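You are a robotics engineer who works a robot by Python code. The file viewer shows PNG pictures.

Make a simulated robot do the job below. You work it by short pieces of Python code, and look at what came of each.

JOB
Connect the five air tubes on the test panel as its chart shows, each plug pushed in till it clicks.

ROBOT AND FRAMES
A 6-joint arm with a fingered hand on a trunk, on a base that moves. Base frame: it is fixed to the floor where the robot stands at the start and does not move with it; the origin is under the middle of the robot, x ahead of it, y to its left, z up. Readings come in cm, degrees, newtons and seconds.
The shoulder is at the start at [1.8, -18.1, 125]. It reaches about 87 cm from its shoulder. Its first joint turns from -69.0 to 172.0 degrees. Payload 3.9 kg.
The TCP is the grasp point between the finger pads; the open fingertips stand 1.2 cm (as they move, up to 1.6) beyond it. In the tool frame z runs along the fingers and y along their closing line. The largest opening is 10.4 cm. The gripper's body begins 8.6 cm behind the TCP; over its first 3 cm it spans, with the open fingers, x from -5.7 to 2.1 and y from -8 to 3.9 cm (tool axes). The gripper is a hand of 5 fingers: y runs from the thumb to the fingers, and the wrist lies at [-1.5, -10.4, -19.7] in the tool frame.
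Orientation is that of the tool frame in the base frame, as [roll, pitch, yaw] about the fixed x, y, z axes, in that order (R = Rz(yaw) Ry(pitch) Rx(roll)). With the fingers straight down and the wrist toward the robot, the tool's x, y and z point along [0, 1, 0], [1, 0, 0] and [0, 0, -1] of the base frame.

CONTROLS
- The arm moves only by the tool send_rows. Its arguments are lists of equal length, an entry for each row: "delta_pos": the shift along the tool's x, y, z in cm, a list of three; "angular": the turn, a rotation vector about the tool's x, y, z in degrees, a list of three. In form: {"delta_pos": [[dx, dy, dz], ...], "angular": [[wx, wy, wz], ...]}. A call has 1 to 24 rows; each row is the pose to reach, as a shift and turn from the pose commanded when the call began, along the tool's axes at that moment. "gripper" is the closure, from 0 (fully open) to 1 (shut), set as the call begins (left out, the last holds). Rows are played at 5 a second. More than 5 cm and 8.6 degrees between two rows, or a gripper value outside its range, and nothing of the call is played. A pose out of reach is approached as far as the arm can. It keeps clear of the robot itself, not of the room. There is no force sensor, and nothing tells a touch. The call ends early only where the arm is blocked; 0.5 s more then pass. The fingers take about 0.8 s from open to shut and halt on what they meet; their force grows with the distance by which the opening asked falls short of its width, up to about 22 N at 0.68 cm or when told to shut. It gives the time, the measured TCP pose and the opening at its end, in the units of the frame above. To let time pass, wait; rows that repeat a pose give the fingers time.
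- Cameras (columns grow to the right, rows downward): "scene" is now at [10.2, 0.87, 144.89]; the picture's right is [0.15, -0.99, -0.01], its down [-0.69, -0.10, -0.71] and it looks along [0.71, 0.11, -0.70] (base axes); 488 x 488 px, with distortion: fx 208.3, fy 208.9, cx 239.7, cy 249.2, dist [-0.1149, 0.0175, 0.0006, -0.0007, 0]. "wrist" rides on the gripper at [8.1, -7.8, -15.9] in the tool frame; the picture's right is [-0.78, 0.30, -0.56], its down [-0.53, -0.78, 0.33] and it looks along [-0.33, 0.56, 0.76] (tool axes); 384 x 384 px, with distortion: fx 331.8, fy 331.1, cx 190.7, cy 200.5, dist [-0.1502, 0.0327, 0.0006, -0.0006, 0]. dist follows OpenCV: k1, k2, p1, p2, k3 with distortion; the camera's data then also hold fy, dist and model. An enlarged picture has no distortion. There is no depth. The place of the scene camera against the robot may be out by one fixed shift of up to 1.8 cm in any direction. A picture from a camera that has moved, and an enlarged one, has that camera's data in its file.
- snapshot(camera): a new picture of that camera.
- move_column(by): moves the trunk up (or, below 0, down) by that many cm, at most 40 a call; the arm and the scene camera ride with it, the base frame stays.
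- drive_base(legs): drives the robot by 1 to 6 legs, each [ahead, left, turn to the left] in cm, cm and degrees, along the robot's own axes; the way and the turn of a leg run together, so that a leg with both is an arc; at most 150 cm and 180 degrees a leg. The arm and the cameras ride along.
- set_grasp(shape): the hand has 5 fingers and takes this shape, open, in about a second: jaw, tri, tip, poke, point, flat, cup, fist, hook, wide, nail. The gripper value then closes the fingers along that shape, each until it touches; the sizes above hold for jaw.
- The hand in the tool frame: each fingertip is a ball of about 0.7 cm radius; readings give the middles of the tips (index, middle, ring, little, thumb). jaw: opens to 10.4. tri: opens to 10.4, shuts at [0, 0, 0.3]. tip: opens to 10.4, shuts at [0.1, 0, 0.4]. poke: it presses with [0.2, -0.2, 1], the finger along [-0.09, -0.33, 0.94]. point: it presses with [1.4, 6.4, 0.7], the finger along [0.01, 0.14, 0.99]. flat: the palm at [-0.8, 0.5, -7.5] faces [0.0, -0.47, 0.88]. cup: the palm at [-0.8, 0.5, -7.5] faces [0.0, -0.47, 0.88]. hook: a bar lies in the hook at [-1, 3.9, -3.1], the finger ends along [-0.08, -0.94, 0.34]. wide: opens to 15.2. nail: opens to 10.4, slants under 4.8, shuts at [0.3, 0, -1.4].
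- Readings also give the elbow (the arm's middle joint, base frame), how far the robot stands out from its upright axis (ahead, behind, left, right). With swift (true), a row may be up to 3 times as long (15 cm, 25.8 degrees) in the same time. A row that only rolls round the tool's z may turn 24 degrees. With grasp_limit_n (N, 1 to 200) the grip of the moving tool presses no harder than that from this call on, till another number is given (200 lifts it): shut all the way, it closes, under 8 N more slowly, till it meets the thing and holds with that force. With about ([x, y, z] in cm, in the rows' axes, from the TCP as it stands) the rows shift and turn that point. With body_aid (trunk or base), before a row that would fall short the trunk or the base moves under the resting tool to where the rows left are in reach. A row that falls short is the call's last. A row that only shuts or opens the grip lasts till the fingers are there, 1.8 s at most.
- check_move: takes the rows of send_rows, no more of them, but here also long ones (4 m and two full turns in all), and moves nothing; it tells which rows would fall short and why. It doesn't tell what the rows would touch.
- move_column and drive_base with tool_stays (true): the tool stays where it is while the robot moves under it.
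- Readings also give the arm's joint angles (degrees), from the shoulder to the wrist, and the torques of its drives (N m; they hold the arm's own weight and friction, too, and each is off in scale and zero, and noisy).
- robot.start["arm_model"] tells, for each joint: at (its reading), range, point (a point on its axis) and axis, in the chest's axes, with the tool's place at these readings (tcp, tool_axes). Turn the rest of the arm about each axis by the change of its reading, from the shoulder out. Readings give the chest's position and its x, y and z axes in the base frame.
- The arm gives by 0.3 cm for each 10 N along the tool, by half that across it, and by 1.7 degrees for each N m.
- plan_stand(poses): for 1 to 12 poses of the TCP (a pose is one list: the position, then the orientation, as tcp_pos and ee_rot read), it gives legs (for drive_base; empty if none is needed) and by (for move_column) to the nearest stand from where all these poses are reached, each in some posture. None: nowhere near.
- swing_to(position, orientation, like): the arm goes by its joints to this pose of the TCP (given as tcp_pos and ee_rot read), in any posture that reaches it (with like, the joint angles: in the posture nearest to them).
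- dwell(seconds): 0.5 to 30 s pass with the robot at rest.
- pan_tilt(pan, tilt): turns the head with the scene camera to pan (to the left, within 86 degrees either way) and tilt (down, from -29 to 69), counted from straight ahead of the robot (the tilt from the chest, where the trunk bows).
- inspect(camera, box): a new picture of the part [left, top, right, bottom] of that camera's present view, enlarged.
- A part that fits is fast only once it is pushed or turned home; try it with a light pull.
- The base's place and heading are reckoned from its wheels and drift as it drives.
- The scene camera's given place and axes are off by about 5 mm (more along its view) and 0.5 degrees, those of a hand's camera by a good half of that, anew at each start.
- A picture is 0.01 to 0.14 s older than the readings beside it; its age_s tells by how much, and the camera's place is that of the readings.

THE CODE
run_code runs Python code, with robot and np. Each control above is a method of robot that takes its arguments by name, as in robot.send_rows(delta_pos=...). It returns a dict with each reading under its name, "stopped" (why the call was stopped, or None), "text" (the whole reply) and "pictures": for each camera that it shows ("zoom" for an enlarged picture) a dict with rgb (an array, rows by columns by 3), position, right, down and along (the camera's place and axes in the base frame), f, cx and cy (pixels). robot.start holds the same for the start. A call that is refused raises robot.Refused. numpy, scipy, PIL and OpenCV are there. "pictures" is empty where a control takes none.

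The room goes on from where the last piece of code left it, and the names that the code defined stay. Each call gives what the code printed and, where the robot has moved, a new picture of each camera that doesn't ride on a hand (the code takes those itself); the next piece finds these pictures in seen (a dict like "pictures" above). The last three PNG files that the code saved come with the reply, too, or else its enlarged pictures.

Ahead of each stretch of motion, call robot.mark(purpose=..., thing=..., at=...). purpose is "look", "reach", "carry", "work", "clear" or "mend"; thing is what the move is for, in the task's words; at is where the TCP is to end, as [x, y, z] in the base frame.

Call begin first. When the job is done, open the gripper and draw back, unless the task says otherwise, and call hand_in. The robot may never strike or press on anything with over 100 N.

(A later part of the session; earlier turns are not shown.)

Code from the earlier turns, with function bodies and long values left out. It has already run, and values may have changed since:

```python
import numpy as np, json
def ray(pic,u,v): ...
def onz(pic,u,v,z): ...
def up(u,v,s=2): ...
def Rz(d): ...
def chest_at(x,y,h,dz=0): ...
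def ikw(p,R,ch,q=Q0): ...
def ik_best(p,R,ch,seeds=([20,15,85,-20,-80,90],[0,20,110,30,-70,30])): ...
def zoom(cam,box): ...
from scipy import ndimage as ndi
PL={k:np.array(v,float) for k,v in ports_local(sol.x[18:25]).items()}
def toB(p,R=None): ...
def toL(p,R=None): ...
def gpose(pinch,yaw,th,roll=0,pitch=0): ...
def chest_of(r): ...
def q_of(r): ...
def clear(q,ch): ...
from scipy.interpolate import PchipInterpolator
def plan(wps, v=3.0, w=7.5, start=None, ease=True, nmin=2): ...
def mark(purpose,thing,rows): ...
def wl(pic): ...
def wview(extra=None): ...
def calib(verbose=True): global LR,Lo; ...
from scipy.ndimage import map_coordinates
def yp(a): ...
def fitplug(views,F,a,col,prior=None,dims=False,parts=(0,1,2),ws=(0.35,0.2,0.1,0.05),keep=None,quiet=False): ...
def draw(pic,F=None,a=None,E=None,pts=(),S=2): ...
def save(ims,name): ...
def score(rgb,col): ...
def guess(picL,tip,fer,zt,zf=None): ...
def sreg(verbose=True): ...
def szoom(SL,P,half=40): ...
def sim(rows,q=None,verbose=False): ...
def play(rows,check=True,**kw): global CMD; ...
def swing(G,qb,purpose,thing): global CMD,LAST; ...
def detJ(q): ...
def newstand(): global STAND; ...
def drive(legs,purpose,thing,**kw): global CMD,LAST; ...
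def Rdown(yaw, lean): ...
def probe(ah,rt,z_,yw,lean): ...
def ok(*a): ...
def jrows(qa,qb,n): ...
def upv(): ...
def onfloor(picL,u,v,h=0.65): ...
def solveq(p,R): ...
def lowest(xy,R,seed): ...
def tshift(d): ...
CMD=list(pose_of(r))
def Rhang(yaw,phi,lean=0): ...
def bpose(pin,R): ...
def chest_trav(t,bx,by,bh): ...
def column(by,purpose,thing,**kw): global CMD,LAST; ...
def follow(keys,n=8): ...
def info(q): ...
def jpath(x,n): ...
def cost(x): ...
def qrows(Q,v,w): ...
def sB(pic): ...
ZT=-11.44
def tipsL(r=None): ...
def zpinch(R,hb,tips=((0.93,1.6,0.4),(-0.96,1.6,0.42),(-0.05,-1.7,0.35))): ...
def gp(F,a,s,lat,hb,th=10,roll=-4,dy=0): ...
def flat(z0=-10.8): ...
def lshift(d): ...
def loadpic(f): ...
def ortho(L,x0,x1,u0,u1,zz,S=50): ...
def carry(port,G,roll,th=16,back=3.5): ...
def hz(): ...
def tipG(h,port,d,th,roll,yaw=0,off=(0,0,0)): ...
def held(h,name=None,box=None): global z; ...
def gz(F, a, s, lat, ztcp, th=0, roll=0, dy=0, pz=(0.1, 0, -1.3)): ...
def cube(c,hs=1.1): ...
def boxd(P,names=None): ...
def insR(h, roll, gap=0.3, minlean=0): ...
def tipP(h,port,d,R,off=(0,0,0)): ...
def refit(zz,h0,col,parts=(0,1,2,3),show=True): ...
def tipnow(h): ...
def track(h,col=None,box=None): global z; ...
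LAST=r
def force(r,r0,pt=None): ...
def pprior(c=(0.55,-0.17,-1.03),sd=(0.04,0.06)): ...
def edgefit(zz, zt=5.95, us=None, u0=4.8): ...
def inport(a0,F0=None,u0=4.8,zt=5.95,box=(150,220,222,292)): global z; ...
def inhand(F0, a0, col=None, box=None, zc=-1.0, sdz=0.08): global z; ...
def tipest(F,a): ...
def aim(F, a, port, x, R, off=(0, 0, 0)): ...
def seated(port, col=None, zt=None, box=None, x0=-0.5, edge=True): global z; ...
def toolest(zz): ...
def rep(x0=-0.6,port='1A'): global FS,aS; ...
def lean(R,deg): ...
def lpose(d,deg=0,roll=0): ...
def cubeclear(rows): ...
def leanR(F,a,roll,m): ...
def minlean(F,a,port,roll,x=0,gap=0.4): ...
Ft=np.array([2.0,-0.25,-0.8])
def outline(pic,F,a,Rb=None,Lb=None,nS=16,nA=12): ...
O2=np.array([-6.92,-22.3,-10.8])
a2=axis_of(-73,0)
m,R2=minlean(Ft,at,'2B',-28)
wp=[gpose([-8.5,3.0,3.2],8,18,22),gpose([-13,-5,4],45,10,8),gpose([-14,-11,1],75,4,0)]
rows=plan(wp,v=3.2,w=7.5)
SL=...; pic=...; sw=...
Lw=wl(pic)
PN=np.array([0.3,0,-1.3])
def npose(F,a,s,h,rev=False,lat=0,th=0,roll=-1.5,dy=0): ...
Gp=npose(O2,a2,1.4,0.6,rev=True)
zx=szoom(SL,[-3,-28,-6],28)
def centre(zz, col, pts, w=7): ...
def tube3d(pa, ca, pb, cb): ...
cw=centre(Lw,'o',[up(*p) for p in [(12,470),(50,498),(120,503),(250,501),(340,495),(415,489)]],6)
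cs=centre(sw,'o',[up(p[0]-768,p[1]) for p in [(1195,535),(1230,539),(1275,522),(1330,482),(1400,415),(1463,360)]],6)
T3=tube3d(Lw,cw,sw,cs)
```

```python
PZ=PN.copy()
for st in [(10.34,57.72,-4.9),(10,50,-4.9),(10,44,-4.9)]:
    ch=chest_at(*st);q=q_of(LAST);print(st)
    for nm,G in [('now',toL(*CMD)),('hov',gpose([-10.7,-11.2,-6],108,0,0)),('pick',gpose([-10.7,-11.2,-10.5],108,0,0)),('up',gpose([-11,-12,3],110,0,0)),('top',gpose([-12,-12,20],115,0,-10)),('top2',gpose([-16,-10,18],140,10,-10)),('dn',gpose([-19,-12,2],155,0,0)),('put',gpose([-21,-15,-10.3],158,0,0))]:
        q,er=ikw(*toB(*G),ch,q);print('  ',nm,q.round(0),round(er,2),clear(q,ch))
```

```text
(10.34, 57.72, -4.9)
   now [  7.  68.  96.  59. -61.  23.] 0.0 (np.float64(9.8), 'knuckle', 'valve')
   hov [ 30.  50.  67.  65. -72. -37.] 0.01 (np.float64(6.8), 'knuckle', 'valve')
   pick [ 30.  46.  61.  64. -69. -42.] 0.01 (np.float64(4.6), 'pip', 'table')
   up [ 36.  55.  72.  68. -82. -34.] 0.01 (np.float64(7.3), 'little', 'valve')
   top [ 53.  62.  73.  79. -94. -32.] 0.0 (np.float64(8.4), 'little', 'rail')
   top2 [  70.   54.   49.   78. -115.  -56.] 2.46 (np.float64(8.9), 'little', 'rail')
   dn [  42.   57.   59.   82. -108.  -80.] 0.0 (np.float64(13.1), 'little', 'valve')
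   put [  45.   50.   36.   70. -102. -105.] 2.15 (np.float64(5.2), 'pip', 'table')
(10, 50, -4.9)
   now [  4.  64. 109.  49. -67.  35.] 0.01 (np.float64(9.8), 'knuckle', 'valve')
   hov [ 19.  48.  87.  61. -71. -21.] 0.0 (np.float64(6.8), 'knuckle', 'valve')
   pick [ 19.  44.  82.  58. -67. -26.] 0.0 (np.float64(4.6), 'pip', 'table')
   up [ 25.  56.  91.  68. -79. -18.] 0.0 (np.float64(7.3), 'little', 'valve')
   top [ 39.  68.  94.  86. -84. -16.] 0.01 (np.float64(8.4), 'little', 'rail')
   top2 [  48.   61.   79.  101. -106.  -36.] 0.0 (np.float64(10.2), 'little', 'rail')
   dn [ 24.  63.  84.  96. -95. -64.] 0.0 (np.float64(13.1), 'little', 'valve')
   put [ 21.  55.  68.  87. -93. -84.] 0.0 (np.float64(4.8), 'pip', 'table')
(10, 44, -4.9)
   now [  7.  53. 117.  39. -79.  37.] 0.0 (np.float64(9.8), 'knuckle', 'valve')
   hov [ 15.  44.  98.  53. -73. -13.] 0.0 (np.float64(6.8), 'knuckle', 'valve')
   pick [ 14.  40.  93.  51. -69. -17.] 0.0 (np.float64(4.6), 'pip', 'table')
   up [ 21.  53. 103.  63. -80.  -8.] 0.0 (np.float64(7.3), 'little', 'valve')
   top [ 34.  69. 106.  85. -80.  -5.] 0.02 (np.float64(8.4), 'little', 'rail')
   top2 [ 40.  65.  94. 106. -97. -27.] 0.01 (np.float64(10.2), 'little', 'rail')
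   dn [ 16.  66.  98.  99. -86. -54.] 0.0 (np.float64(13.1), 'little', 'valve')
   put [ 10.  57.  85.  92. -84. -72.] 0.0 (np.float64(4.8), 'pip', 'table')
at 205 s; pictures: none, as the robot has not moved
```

```python
calib(False)
r=drive([[0.5,-8.7,0]],'reach','orange air tube',tool_stays=True)
pic=wview();calib();Lw1=wl(pic)
wp=[gpose([-12,-11.2,-3.5],98,1,0),gpose([-10.7,-11.2,-7.8],108,0,0)]
rows=plan(wp,v=2.5,w=7.5);mark('reach','orange air tube',rows);r=play(rows,gripper=0.76)
pic=robot.snapshot(camera='wrist')['pictures']['wrist'];Lw=wl(pic);SL=sreg();sw=szoom(SL,[-12,-8,-8],40)
save([draw(Lw,pts=list(tipsL())),draw(sw)],'z.png')
```

```text
t 207.6 [10.19, 48.76, -4.8] None gap 2.94
ports seen ['1B', '2A', '2B']
views 12 rms 0.41 dt [-0.115 -0.377 -0.224] [0.046 0.031 0.041] dr [-0.374 -0.044 -0.099] s 0.0004 
 Lo [67.536  8.972 97.349] [0.087 0.083 0.083] [ 0.038 -0.083 -4.279] last e [0. 0. 0.] [ 0.007 -0.001 -0.   ]
rows 6 clear (6.8, 'knuckle', 'valve') margin 35 err 0.00 maxdq 13 q2max 63 q [ 17.  47.  87.  59. -69. -21.] OK
t 209.2 pinch [-10.58 -11.16  -7.9 ] err [ 0.11  0.04 -0.11] [ 0.3  0.3 -0. ] gap 2.55 q [ 18.  46.  88.  59. -70. -21.] stopped None
scene reg ['1B', '2A', '2B', 'NC', 'NO', 'P', 'RC', 'REG', 'RO'] [-0.07  0.13  0.23] [0.03 0.04 0.07] rms 0.48
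at 209 s; pictures: scene, z.png
```

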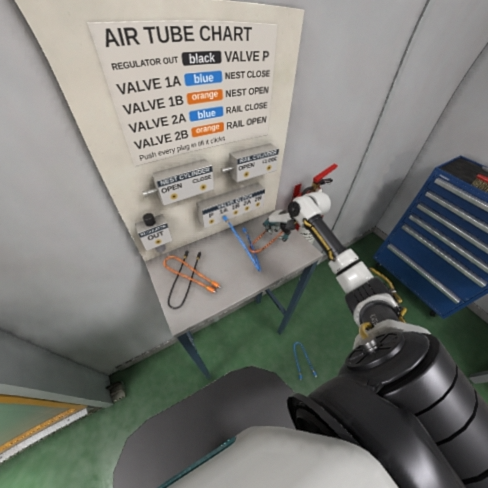

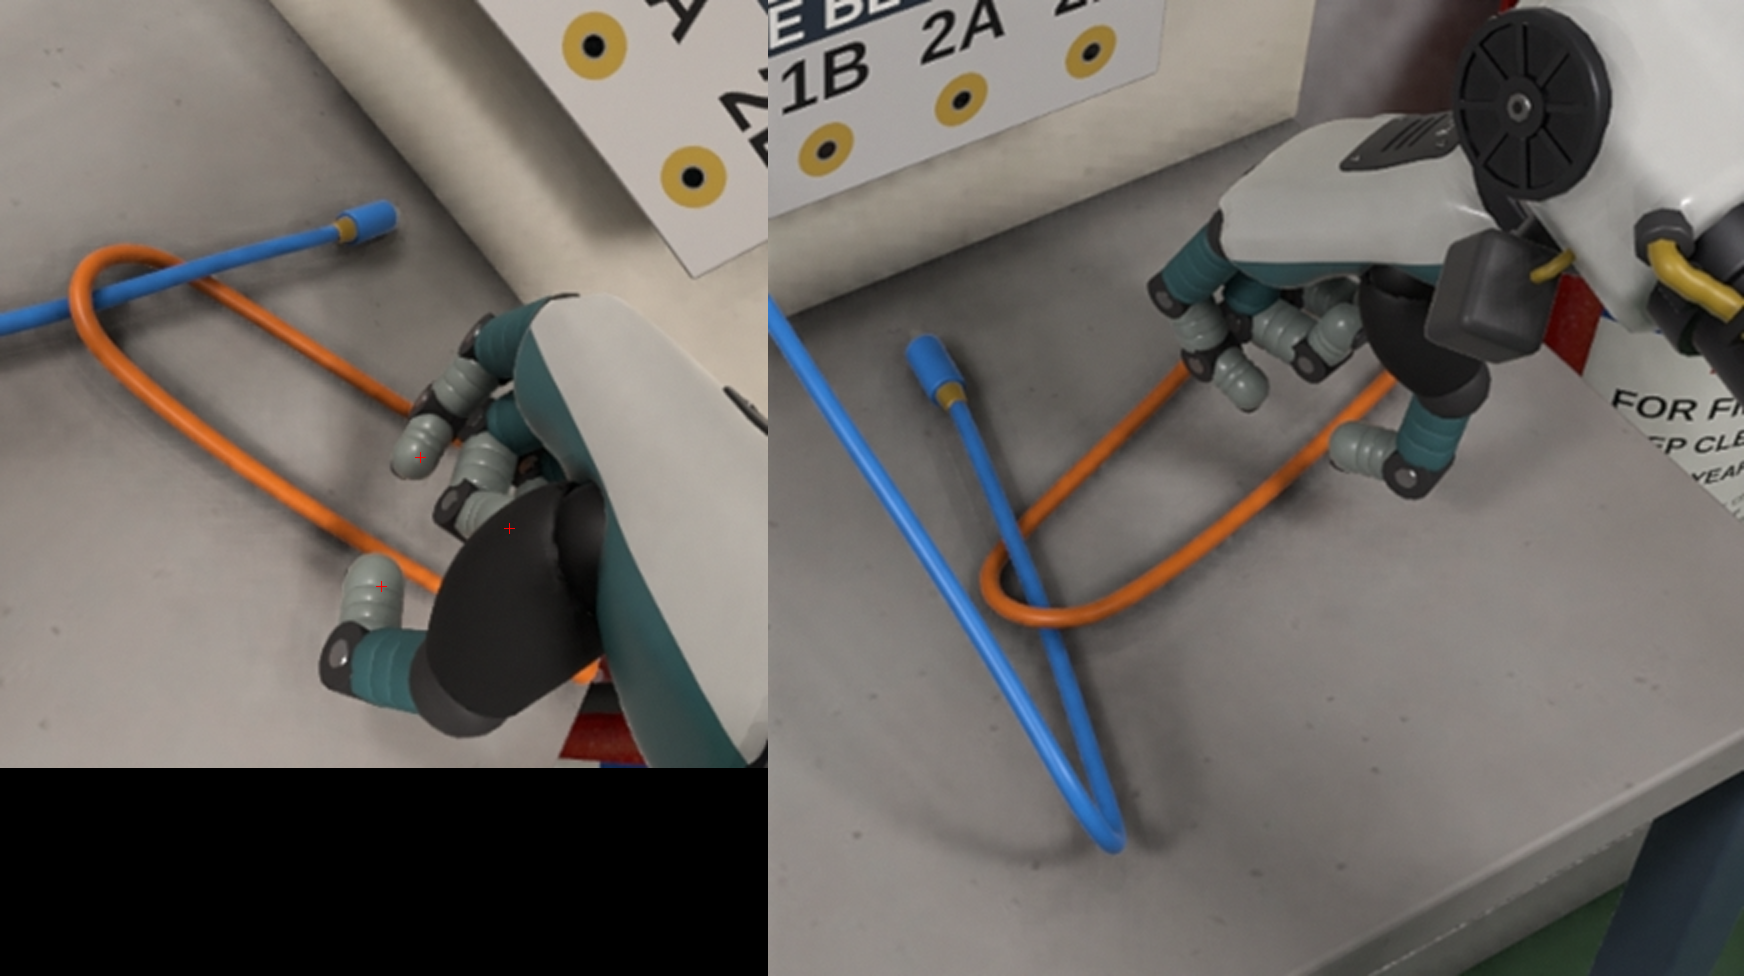

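```python
def tubefit(zz,col,p1,p2,w=None,Rt=0.3):
    # straight piece of tube between two picture points: 3D points from the width
    sc=score(zz['rgb'],col);p1=np.array(p1,float);p2=np.array(p2,float);t=(p2-p1)/np.linalg.norm(p2-p1);n=np.array([t[1],-t[0]]);w=w or 0.8*zz['f']/20;ss=np.arange(-w,w+.01,0.25);out=[]
    for s in np.linspace(0,1,15):
        p=p1+(p2-p1)*s;V=p+np.outer(ss,n);v=np.mean([map_coordinates(sc,[(V+k*t)[:,1],(V+k*t)[:,0]],order=1,mode='nearest') for k in(-2,0,2)],0)
        g=ndi.gaussian_filter1d(v,3,order=1);i,j=np.argmax(g),np.argmin(g)
        if j<=i or i==0 or j==len(g)-1: continue
        e=[k+0.5*(g[k-1]-g[k+1])/(g[k-1]-2*g[k]+g[k+1]) for k in(i,j)];A_,B_=[p+n*(ss[0]+0.25*k) for k in e]
        o,d1=ray(zz,*A_);_,d2=ray(zz,*B_);_,d0=ray(zz,*((A_+B_)/2));_,dt=ray(zz,*((A_+B_)/2+t))
        nn=np.cross(d0,dt);nn/=np.linalg.norm(nn);half=abs((d1-d2)@nn)/2;out.append((d0,Rt/half))
    D=np.array([o_[0] for o_ in out]);L_=np.array([o_[1] for o_ in out]);return zz['position']+D*L_[:,None],D
zw=wl(zoom('wrist',[110,215,206,311]));f_=lambda u,v:((u/2-110)*4,(v/2-215)*4)
P_,D=tubefit(zw,'o',f_(240,465),f_(350,537));print(P_.round(2))
print(np.array([onz(zw,*f_(*p),-11.1) for p in [(240,465),(350,537),(420,580)]]))
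cw=centre(Lw,'o',[up(*p) for p in [(100,345),(160,405),(240,465),(350,537),(425,583)]],6)
cs=centre(sw,'o',[up(p[0]-768,p[1]) for p in [(1040,620),(1110,604),(1190,552),(1260,495),(1320,445)]],8)
print(tube3d(Lw,cw,sw,cs)[::4].round(2))
save([draw(zw)],'z.png')
```

```text
[[-11.48  -7.29 -10.69]
 [-11.34  -7.58 -10.84]
 [-11.23  -7.87 -10.92]
 [-11.16  -8.16 -10.92]
 [-11.    -8.47 -11.07]
 [-10.93  -8.76 -11.07]
 [-10.83  -9.07 -11.12]
 [-10.74  -9.37 -11.14]
 [-10.62  -9.68 -11.19]
 [-10.58  -9.97 -11.12]
 [-10.41 -10.32 -11.27]
 [-10.36 -10.61 -11.2 ]
 [-10.28 -10.92 -11.18]
 [-10.14 -11.26 -11.26]
 [-10.04 -11.58 -11.28]]
[[-11.439  -7.357 -11.1  ]
 [-10.319 -11.542 -11.1  ]
 [ -9.45  -14.453 -11.1  ]]
[[-12.73  -2.38  -9.71]
 [-12.72  -3.23  -9.66]
 [-12.63  -4.06  -9.63]
 [-12.53  -4.89  -9.55]
 [-12.4   -5.72  -9.49]
 [-12.29  -6.56  -9.35]
 [-12.26  -7.38  -9.02]
 [-11.99  -8.24  -9.1 ]
 [-12.06  -9.01  -8.55]
 [-12.45  -9.57  -7.39]
 [-11.66 -10.71  -8.33]
 [ -7.67 -13.93 -14.42]]
at 209 s; pictures: z.png
```

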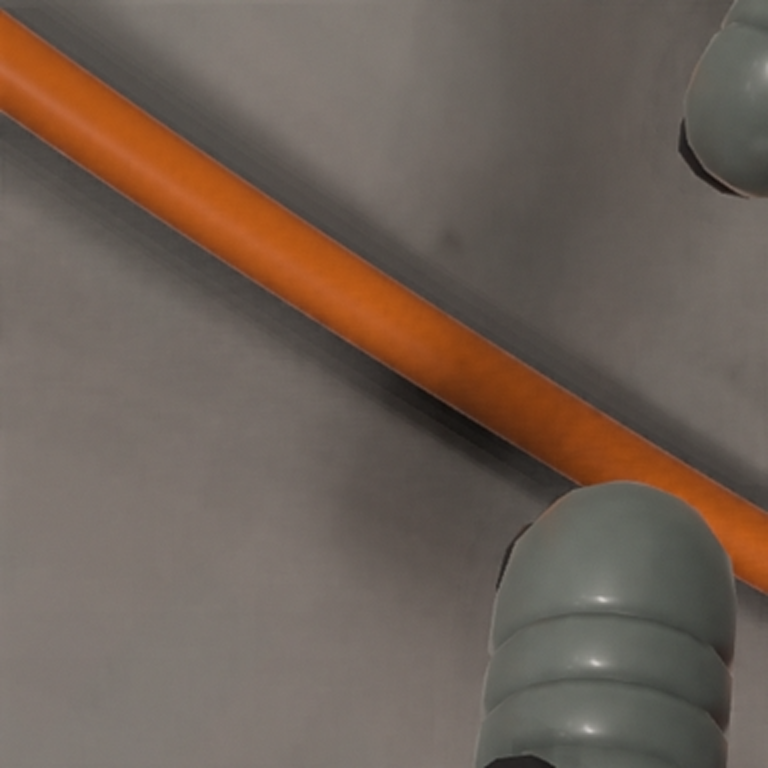

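```python
G=gpose([-10.62,-10.65,ZT+0.66],105,0,-1.5)
rows=plan([G],v=0.9);mark('reach','orange air tube',rows);r=play(rows,gripper=0.8);print(r['fingertips'],r['joint torques'],tipsL()-[0,0,ZT]);z0=hz()
r=play([tuple(CMD)]*4,check=False,gripper=1.0,grasp_limit_n=5);print(r['fingertips'],r['joint torques']);z1=hz()
rows=plan([lshift([0,0,2.2])],v=0.8);mark('carry','orange air tube',rows);r=play(rows,check=False);print(r['fingertips']);z2=hz()
save([draw(z_,S=1.5) for z_ in(z0,z1,z2)],'z.png')
```

```text
rows 5 clear (4.4, 'pip', 'table') margin 47 err 0.01 maxdq 2 q2max 46 q [ 15.  44.  87.  56. -64. -20.] OK
t 210.7 pinch [-10.61 -10.66 -10.67] err [ 0.01 -0.    0.1 ] [0.4 0.1 0.1] gap 2.09 q [ 14.  44.  88.  56. -64. -19.] stopped None
[[0.22, 1.88, -1.5], [-0.89, -0.4, -4.7], [-2.49, -0.7, -5.5], [-3.7, -0.8, -6.18], [0.29, -1.77, -1.54]] [9.33, 10.38, -1.58, 4.16, -0.72, 0.42, -0.3] [[ -8.776 -10.252   1.014]
 [-10.764 -11.959   4.146]
 [-12.318 -11.134   0.959]]
t 212.0 pinch [-10.58 -10.67 -10.63] err [ 0.04 -0.01  0.14] [ 0.4 -0.   0.1] gap 0.23 q [ 15.  44.  88.  56. -64. -19.] stopped None
[[0.48, 0.56, -1.31], [-0.89, -0.4, -4.7], [-2.49, -0.7, -5.5], [-3.7, -0.8, -6.18], [0.33, -1.21, -1.47]] [8.07, 10.12, -1.32, 3.63, -0.85, 0.23, -0.26]
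t 213.2 pinch [-10.61 -10.61  -8.6 ] err [ 0.01  0.05 -0.03] [0.4 0.1 0.1] gap 0.1 q [ 15.  46.  90.  57. -66. -17.] stopped None
[[0.5, 0.57, -1.26], [-0.91, -0.29, -5.75], [-2.48, -0.52, -6.42], [-3.72, -0.56, -6.89], [0.34, -1.13, -1.51]]
at 213 s; pictures: scene, z.png
```

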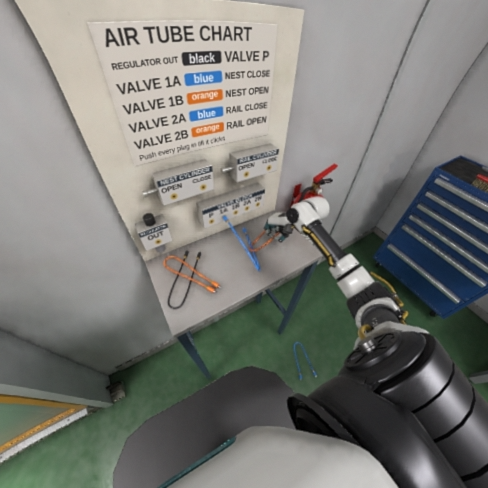

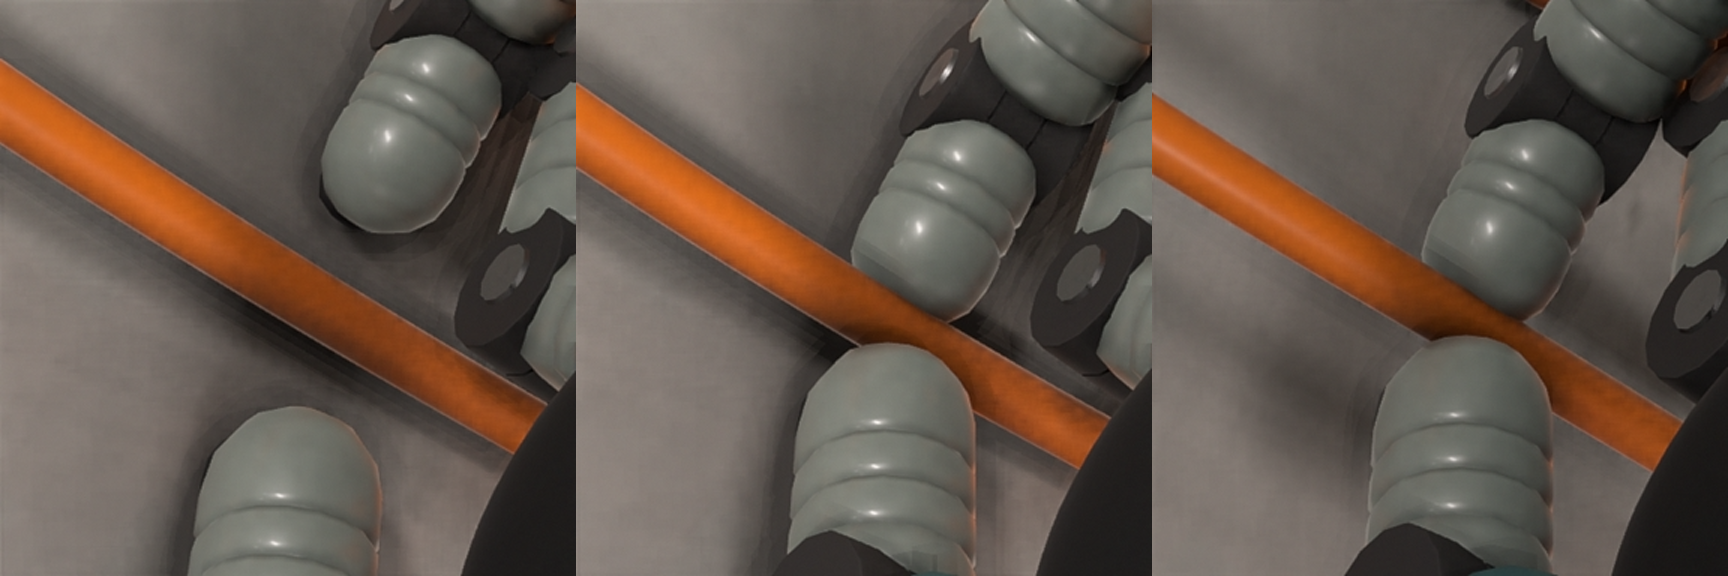

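```python
rows=plan([gpose([-11,-11,-3],107,0,-1.5),gpose([-11.5,-11,5],110,0,-4)],v=1.6);mark('carry','orange air tube',rows);r=play(rows,grasp_limit_n=12);print(r['fingertips'])
z1=hz();sw=szoom(SL,[-12,-8,-4],50);save([draw(z1,S=1.5),draw(sw)],'z.png')
```

```text
rows 10 clear (6.8, 'knuckle', 'valve') margin 45 err 0.01 maxdq 2 q2max 64 q [ 17.  64.  99.  75. -69. -12.] OK
t 215.6 pinch [-11.54 -10.95   4.8 ] err [-0.05  0.05 -0.2 ] [ 0.3  0.2 -0.1] gap 0.13 q [ 17.  64. 100.  74. -70. -11.] stopped None
[[0.76, 0.47, -1.3], [-0.86, -0.21, -5.77], [-2.61, -0.4, -6.62], [-3.7, -0.65, -7.01], [0.44, -1.21, -1.48]]
at 216 s; pictures: scene, z.png
```

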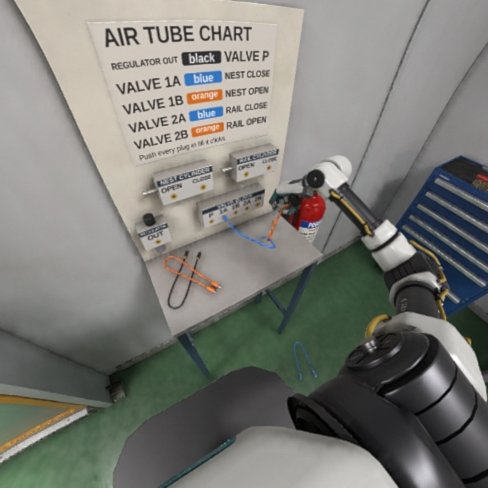

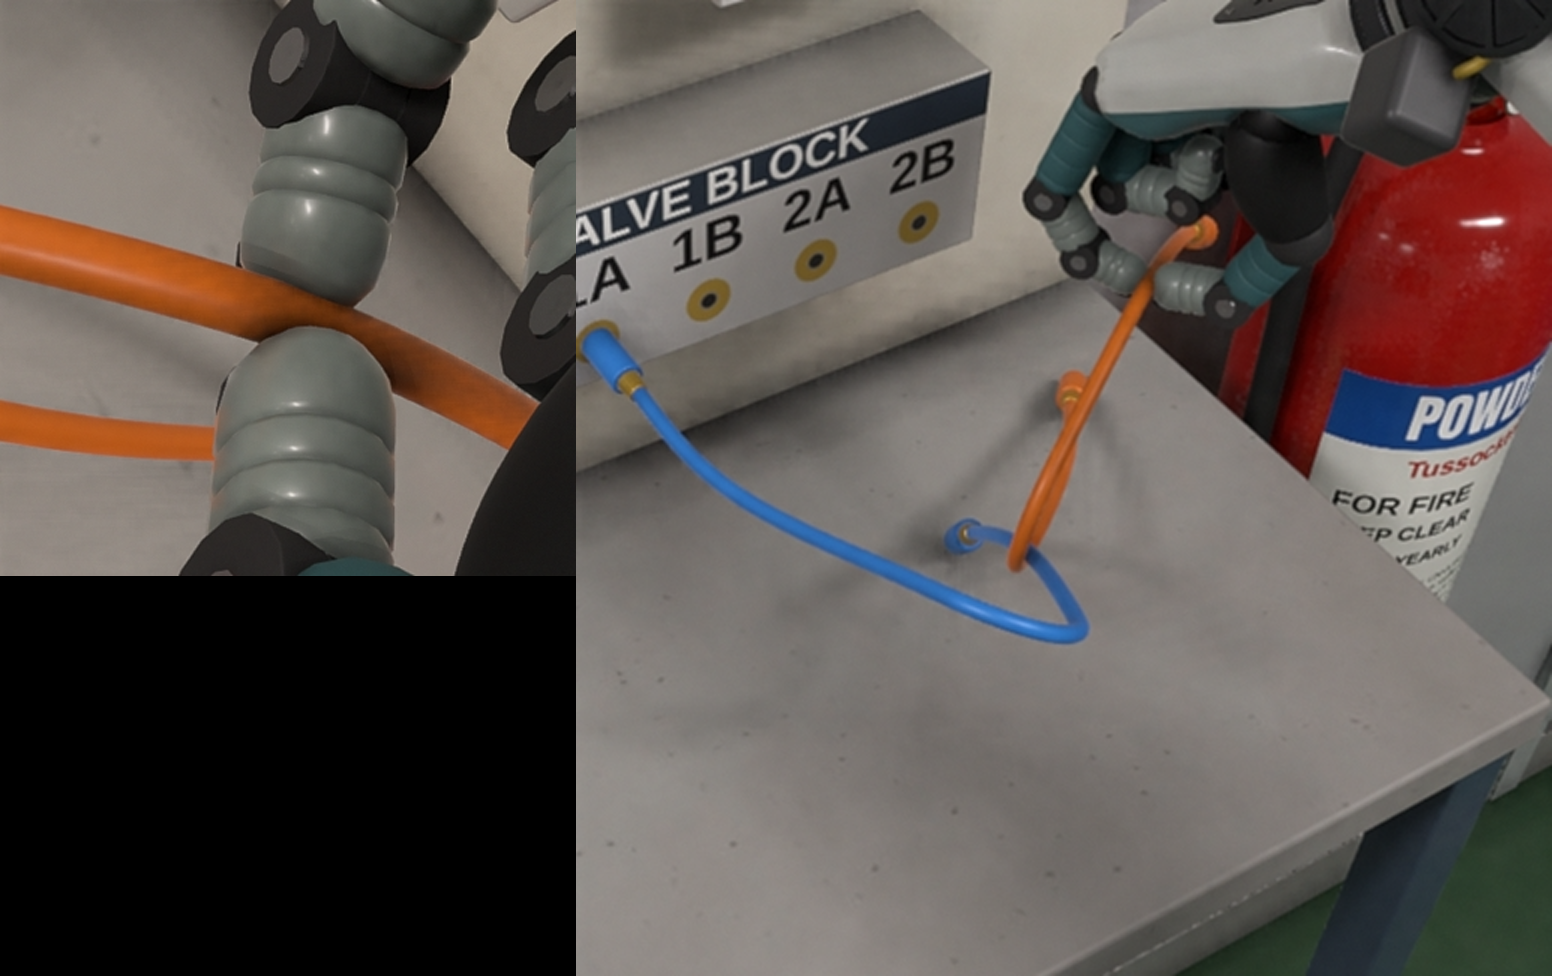

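```python
rows=plan([gpose([-11.5,-10,13],112,0,-8),gpose([-11.5,-9,20],116,0,-10)],v=1.7);r=play(rows,grasp_limit_n=8);print(r['fingertips'])
z1=hz();sw=szoom(SL,[-12,-8,3],56);save([draw(z1,S=1.5),draw(sw)],'z.png')
```

```text
rows 10 clear (7.3, 'little', 'rail') margin 32 err 0.01 maxdq 4 q2max 71 q [ 37.  67. 101.  85. -83. -11.] OK
t 218.1 pinch [-11.44  -8.98  20.  ] err [0.06 0.02 0.  ] [-0.2  0.  -0.1] gap 0.02 q [ 37.  66. 102.  84. -84. -10.] stopped None
[[0.31, 0.59, -1.31], [-0.88, -0.28, -5.8], [-2.61, -0.4, -6.62], [-3.7, -0.65, -7.01], [0.33, -1.12, -1.53]]
at 219 s; pictures: scene, z.png
```

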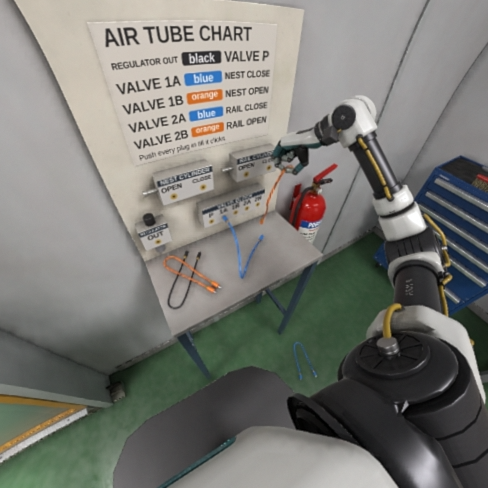

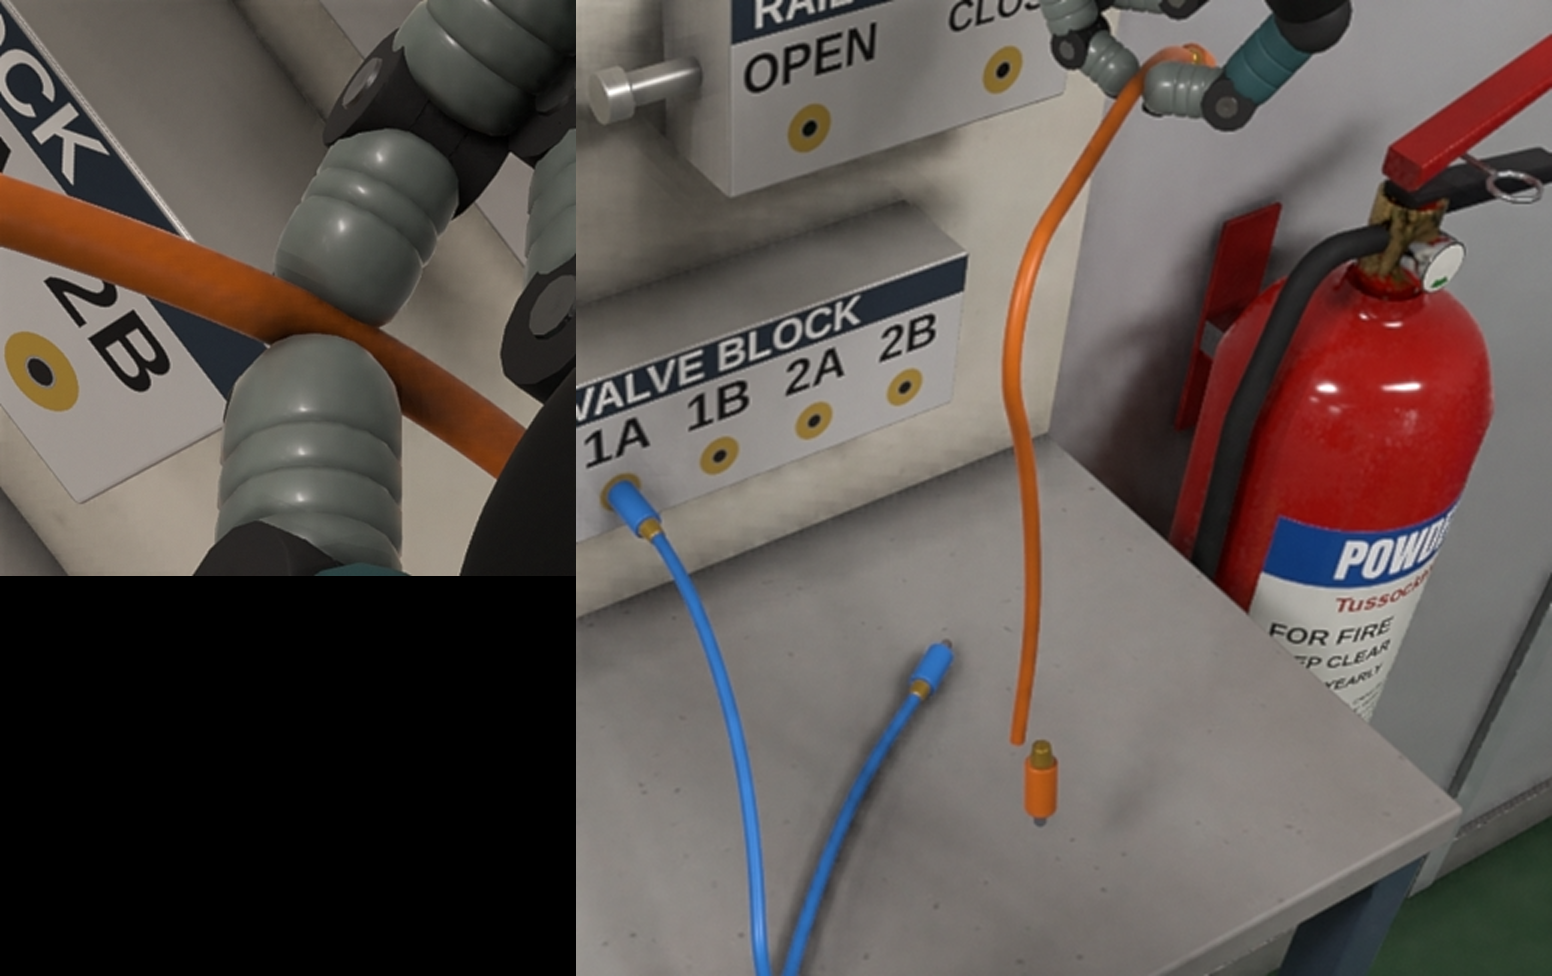

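```python
rows=plan([gpose([-10.5,-14,13],124,0,-6),gpose([-13,-14.5,4],136,0,-3),gpose([-16,-14,-2],143,0,-1.5)],v=1.7,w=5);r=play(rows);print(r['fingertips'])
z1=hz();sw=szoom(SL,[-14,-8,-6],50);save([draw(z1,S=1.5),draw(sw)],'z.png')
```

```text
rows 16 clear (5.6, 'little', 'rail') margin 24 err 0.00 maxdq 4 q2max 66 q [ 23.  59.  79.  90. -86. -59.] OK
t 226.6 pinch [-15.88 -14.05  -2.31] err [ 0.12 -0.05 -0.31] [ 0.3 -0.1  0.3] gap 0.02 q [ 23.  59.  80.  90. -86. -59.] stopped None
[[0.31, 0.59, -1.31], [-0.88, -0.28, -5.8], [-2.61, -0.4, -6.62], [-3.7, -0.65, -7.01], [0.33, -1.12, -1.53]]
at 227 s; pictures: scene, z.png
```

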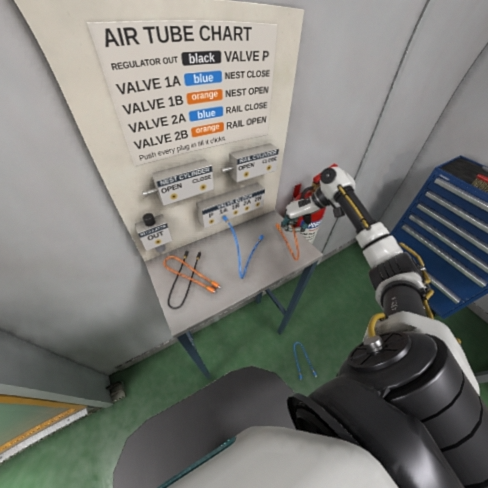

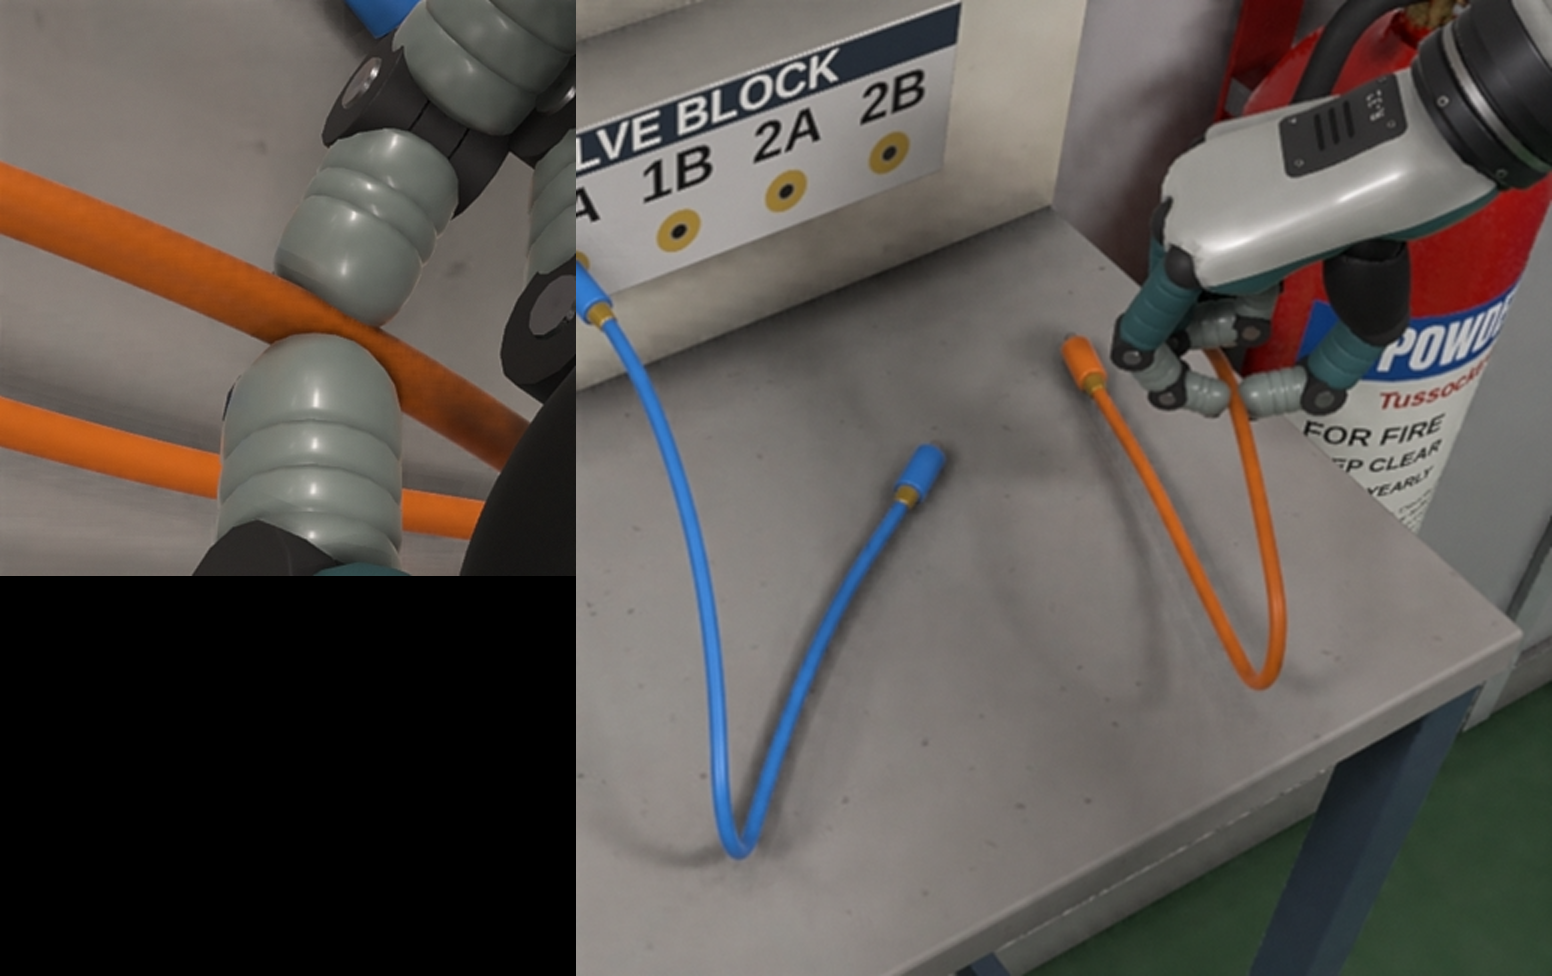

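```python
print([onz(sw,*up(u-576,v),-10.8).round(1) for u,v in [(1070,338),(1093,382),(1260,683),(935,448),(907,495),(738,852)]])
rows=plan([gpose([-20.5,-10.5,-3],146,0,-1.5),gpose([-20.5,-13.0,-7.5],148,0,-1.5),gpose([-19.5,-14.3,-10.1],149,0,-1.5)],v=1.3,w=5);r=play(rows);print(r['fingertips'])
sw=szoom(SL,[-14,-12,-10],40);save([draw(sw)],'z.png')
```

```text
[array([ -3.4, -17.8, -10.8]), array([ -6.2, -17. , -10.8]), array([-22.5, -12.2, -10.8]), array([ -6.1,  -8.8, -10.8]), array([ -7.7,  -6.2, -10.8]), array([-19. ,   8.7, -10.8])]
rows 12 clear (5.1, 'pip', 'table') margin 30 err 0.00 maxdq 5 q2max 73 q [ 16.  56.  74.  91. -83. -73.] OK
t 229.7 pinch [-19.54 -14.25 -10.04] err [-0.04  0.06  0.06] [0.2 0.2 0.1] gap 0.02 q [ 15.  57.  76.  91. -83. -72.] stopped None
[[0.31, 0.59, -1.31], [-0.88, -0.28, -5.8], [-2.61, -0.4, -6.62], [-3.7, -0.65, -7.01], [0.33, -1.12, -1.53]]
at 230 s; pictures: scene, z.png
```

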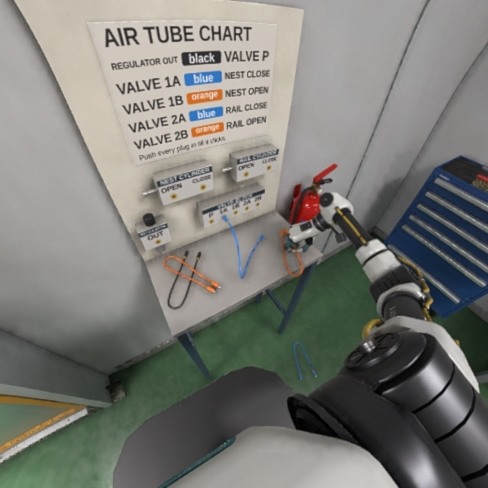

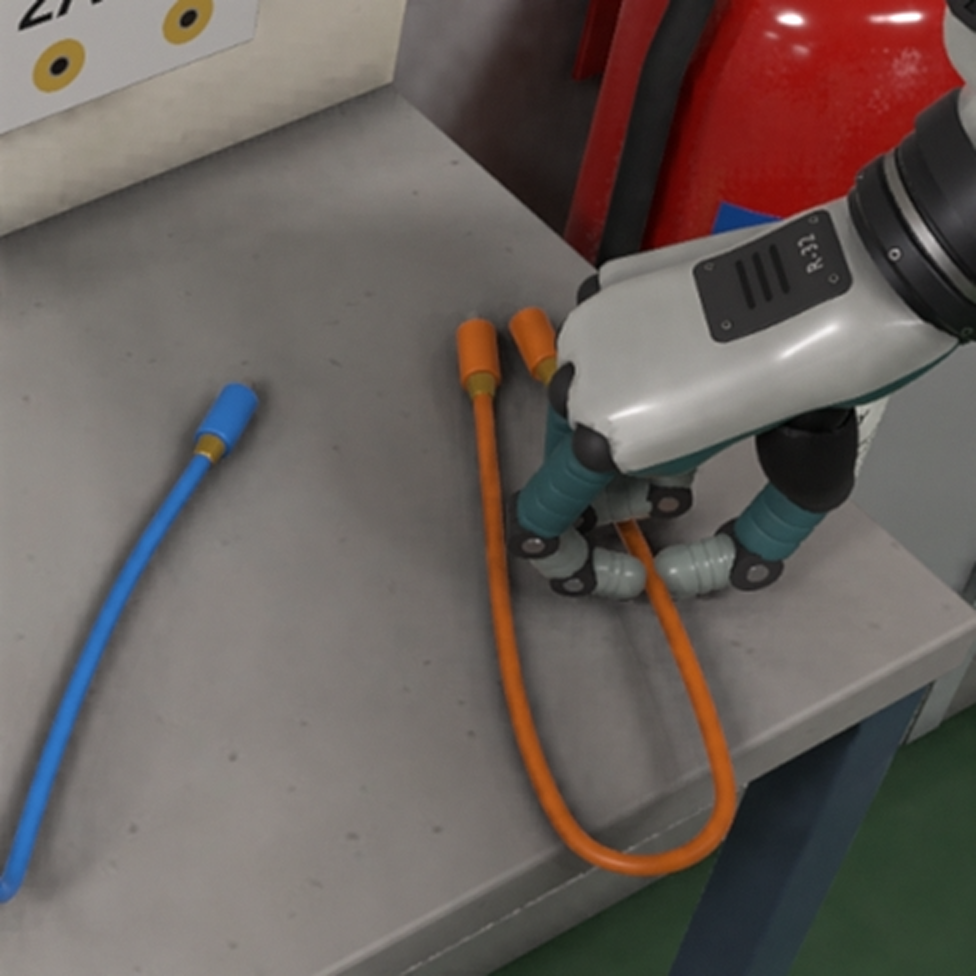

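```python
print([onz(sw,*up(u,v),-10.8).round(1) for u,v in [(476,318),(482,385),(522,308),(548,370)]])
rows=plan([gpose([-20,-15.8,-10.1],140,0,-1.5),gpose([-20,-16.2,-10.55],138,0,-1.5)],v=0.8,w=4);r=play(rows)
rows=[tuple(CMD)]*2+plan([lshift([0,0,3.5])],v=1.5);mark('clear','orange air tube',rows);r=play(rows,gripper=0.74)
sw=szoom(SL,[-14,-12,-10],40);save([draw(sw)],'z.png')
```

```text
[array([ -7.3, -17.5, -10.8]), array([ -9.9, -15.7, -10.8]), array([ -7.7, -19.2, -10.8]), array([-10.5, -18. , -10.8])]
rows 5 clear (4.6, 'pip', 'table') margin 34 err 0.02 maxdq 3 q2max 61 q [  9.  61.  76.  95. -73. -66.] OK
t 231.1 pinch [-19.99 -16.23 -10.56] err [ 0.01 -0.02 -0.01] [0.2 0.1 0.2] gap 0.02 q [  8.  61.  78.  95. -72. -65.] stopped None
rows 6 clear (4.6, 'pip', 'table') margin 42 err 0.02 maxdq 2 q2max 66 q [  7.  66.  81.  99. -72. -62.] OK
t 233.4 pinch [-20.1  -16.28  -7.26] err [-0.1  -0.08 -0.21] [0.1 0.1 0.2] gap 2.82 q [  6.  67.  82. 100. -71. -62.] stopped None
at 233 s; pictures: scene, z.png
```

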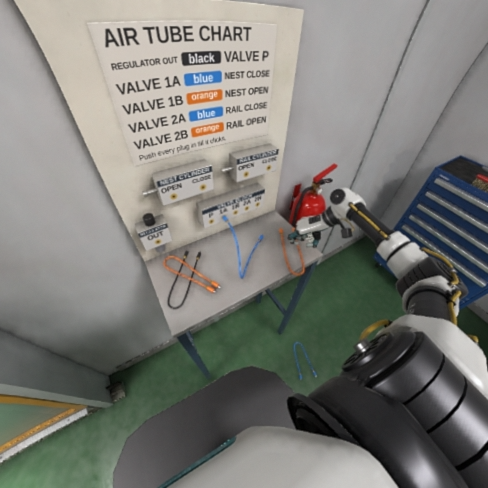

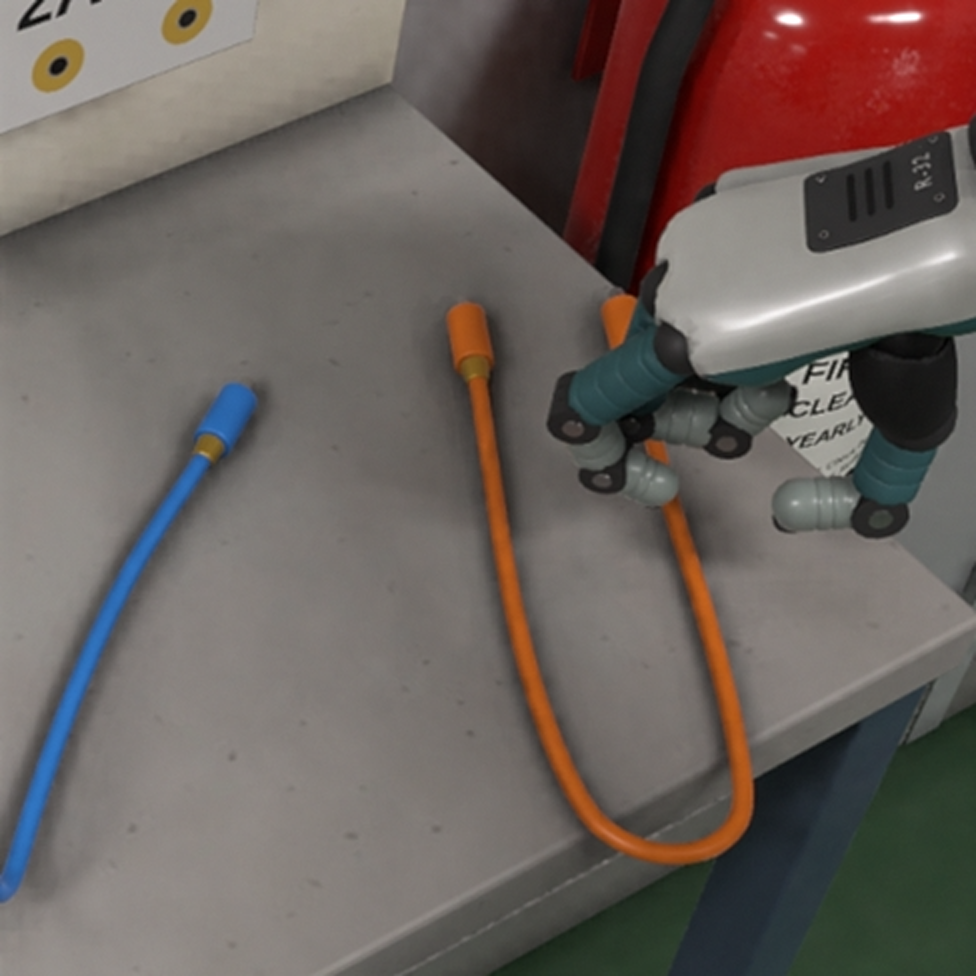

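```python
O1,a1=guess(sw,(464,303),(475,369),-10.8);O1,a1=fitplug([szoom(SL,O1-1.2*a1,14)],O1,a1,'o',prior=flat(),ws=(0.4,0.2,0.1),parts=(0,1,2))
t_=onz(sw,*up(620,300),-10.8);f_=onz(sw,*up(668,490),-11.1);a2=t_-f_;a2[2]=0;a2/=np.linalg.norm(a2);O2=t_-0.2*a2;print(O2,yp(a2))
Gh=npose(O2,a2,2.2,4.0,th=3)
wp=[gpose([-18,-17,-3],105,3,0),gpose([-15,-19,-2.5],50,5,0),gpose([-13,-20.5,-4],0,5,0),Gh]
rows=plan(wp,v=3,w=8.0);q=sim(rows);print(cubeclear(rows))
if sim.ok and cubeclear(rows)[0]>0.8:
    mark('reach','orange air tube plug',rows);r=play(rows,gripper=0.76,grasp_limit_n=15)
    held.col='o';pic=robot.snapshot(camera='wrist')['pictures']['wrist'];save([draw(wl(pic),pts=[O2])],'z.png')
```

```text
fit F [ -7.   -17.28 -10.8 ] yaw,pitch [-31.    0.3] [] sd [0.03 0.03 0.03 0.51 1.42] n [44] rms 0.22
[ -9.259 -22.294 -10.8  ] [-29.958   0.   ]
rows 23 clear (0.4, 'cam', 'rail') margin 16 err 0.54 maxdq 15 q2max 90 q [ 46.  24.  45. -22. -97. 101.] NOT OK
(1.234796208056768, 'rail')
at 233 s; pictures: 745_zoom.png
```

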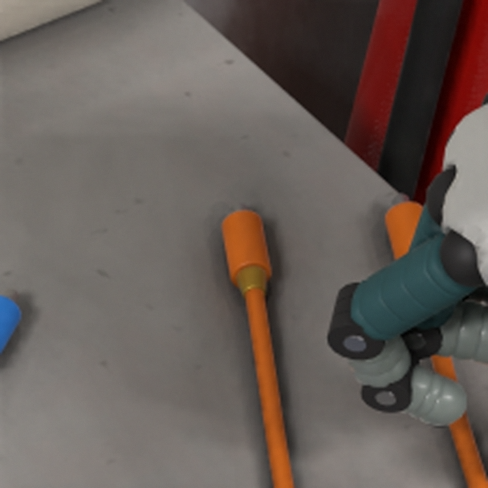

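```python
def jplan(Gs,seed=None,v=4.0,w=8.0,show=False):
    # smooth joint-space path through local poses (or joint vectors)
    ch=chest_of(LAST);Qk=[ikw(*CMD,ch,q_of(LAST))[0]]
    for G in Gs:
        if len(G)==6: Qk.append(np.array(G,float));continue
        q,er=ik_best(*toB(*G),ch,seeds=([seed] if seed is not None else [])+[Qk[-1],[25,20,85,-10,-85,70]])
        assert er<0.1,(q,er);Qk.append(q)
    Qk=np.array(Qk);t=np.r_[0,np.cumsum(np.abs(np.diff(Qk,axis=0)).max(1)+5)];Q=PchipInterpolator(t,Qk)(np.linspace(0,t[-1],400)) if len(Qk)>2 else Qk[0]+np.linspace(0,1,400)[:,None]*(Qk[1]-Qk[0])
    rows,Qs=qrows(Q,v,w)
    if len(Gs[-1])==2: rows[-1]=toB(*Gs[-1])
    if show:
        for (p,R),q in list(zip(rows,Qs))[::2]: print(toL(p+R@PZ).round(1),q.round(0),clear(q,ch))
    return rows
Gh=npose(O2,a2,2.2,3.0,th=5)
rows=jplan([Gh],show=True);sim(rows);print(cubeclear(rows))
```

```text
[-20.  -16.5  -7.3] [  8.  65.  80.  97. -72. -60.] (np.float64(7.8), 'pip', 'table')
[-20.  -18.1  -8.5] [ 11.  62.  78.  88. -74. -47.] (np.float64(6.3), 'little', 'table')
[-19.9 -19.6  -9.8] [ 14.  59.  75.  78. -76. -33.] (np.float64(4.5), 'little', 'table')
[-19.6 -20.6 -10.9] [ 17.  55.  72.  67. -78. -19.] (np.float64(3.2), 'pip', 'table')
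[-19.2 -21.4 -11.9] [ 20.  51.  69.  57. -80.  -5.] (np.float64(1.9), 'pip', 'table')
[-18.5 -21.9 -12.7] [ 23.  48.  66.  47. -82.   9.] (np.float64(1.2), 'pip', 'table')
[-17.8 -22.2 -13.2] [ 26.  44.  63.  36. -84.  23.] (np.float64(2.3), 'knuckle', 'table')
[-16.8 -22.4 -13.5] [ 30.  40.  60.  26. -86.  37.] (np.float64(2.7), 'thumb', 'table')
[-15.8 -22.4 -13.4] [ 33.  37.  57.  16. -88.  52.] (np.float64(2.8), 'knuckle', 'ext')
[-14.6 -22.3 -12.8] [ 36.  33.  54.   5. -90.  66.] (np.float64(2.8), 'knuckle', 'ext')
[-13.3 -22.  -11.5] [ 40.  29.  51.  -6. -93.  81.] (np.float64(2.7), 'knuckle', 'ext')
[-11.9 -21.5  -9.6] [ 43.  25.  48. -16. -95.  95.] (np.float64(3.1), 'knuckle', 'ext')
[-11.2 -21.2  -8.4] [ 44.  23.  47. -22. -96. 102.] (np.float64(2.0), 'cam', 'rail')
rows 25 clear (1.2, 'pip', 'table') margin 19 err 0.01 maxdq 7 q2max 65 q [ 44.  23.  47. -22. -96. 102.] OK
(2.8983084431189674, 'rail')
at 233 s; pictures: none, as the robot has not moved
```

```python
def tiplow(rows): return round(min(toL(p+R@PZ)[2] for p,R in rows)-ZT,2)
rows=jplan([gpose([-15.5,-17.5,-6.3],95,0,0),gpose([-11.5,-19,-6.5],35,3,0),Gh],show=True);sim(rows);print(cubeclear(rows),tiplow(rows))
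if sim.ok and cubeclear(rows)[0]>0.8 and tiplow(rows)>2.6:
    mark('reach','orange air tube plug',rows);r=play(rows,gripper=0.76,grasp_limit_n=15)
    held.col='o';pic=robot.snapshot(camera='wrist')['pictures']['wrist'];save([draw(wl(pic),pts=[O2])],'z.png')
```

```text
[-19.7 -16.   -7.3] [  6.  66.  82.  98. -69. -59.] (np.float64(7.8), 'pip', 'table')
[-18.2 -15.3  -7.9] [  2.  66.  87.  91. -60. -42.] (np.float64(7.2), 'pip', 'table')
[-16.4 -15.8  -7.1] [  0.  65.  92.  78. -54. -20.] (np.float64(7.5), 'little', 'ext')
[-15.4 -18.1  -6.2] [  0.  64.  93.  63. -53.   1.] (np.float64(5.2), 'little', 'ext')
[-14.7 -19.5  -6.8] [  4.  58.  92.  47. -59.  17.] (np.float64(4.5), 'little', 'ext')
[-13.8 -19.6  -7.5] [  9.  50.  90.  32. -67.  31.] (np.float64(4.7), 'little', 'ext')
[-12.5 -19.2  -7.3] [ 15.  43.  88.  18. -75.  44.] (np.float64(4.9), 'pip', 'ext')
[-11.1 -19.1  -6.1] [ 20.  37.  86.   8. -80.  56.] (np.float64(4.4), 'pip', 'ext')
[-10.4 -19.9  -5.8] [ 25.  33.  80.  -1. -84.  68.] (np.float64(3.2), 'pip', 'ext')
[-10.3 -20.9  -6.5] [ 31.  30.  71.  -8. -88.  79.] (np.float64(2.2), 'cam', 'rail')
[-10.6 -21.4  -7.6] [ 37.  27.  60. -15. -92.  90.] (np.float64(1.3), 'cam', 'rail')
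[-11.1 -21.3  -8.4] [ 43.  24.  49. -21. -95. 100.] (np.float64(1.8), 'cam', 'rail')
rows 24 clear (1.3, 'cam', 'rail') margin 19 err 0.02 maxdq 11 q2max 66 q [ 44.  23.  47. -22. -96. 102.] OK
(2.0957941097298396, 'rail') 3.0
rows 24 clear (1.3, 'cam', 'rail') margin 19 err 0.02 maxdq 11 q2max 66 q [ 44.  23.  47. -22. -96. 102.] OK
t 238.6 pinch [-10.98 -21.28  -8.54] err [ 0.18 -0.09 -0.1 ] [0.  0.2 0. ] gap 2.49 q [ 44.  23.  48. -22. -97. 102.] stopped None
at 239 s; pictures: scene, z.png
```

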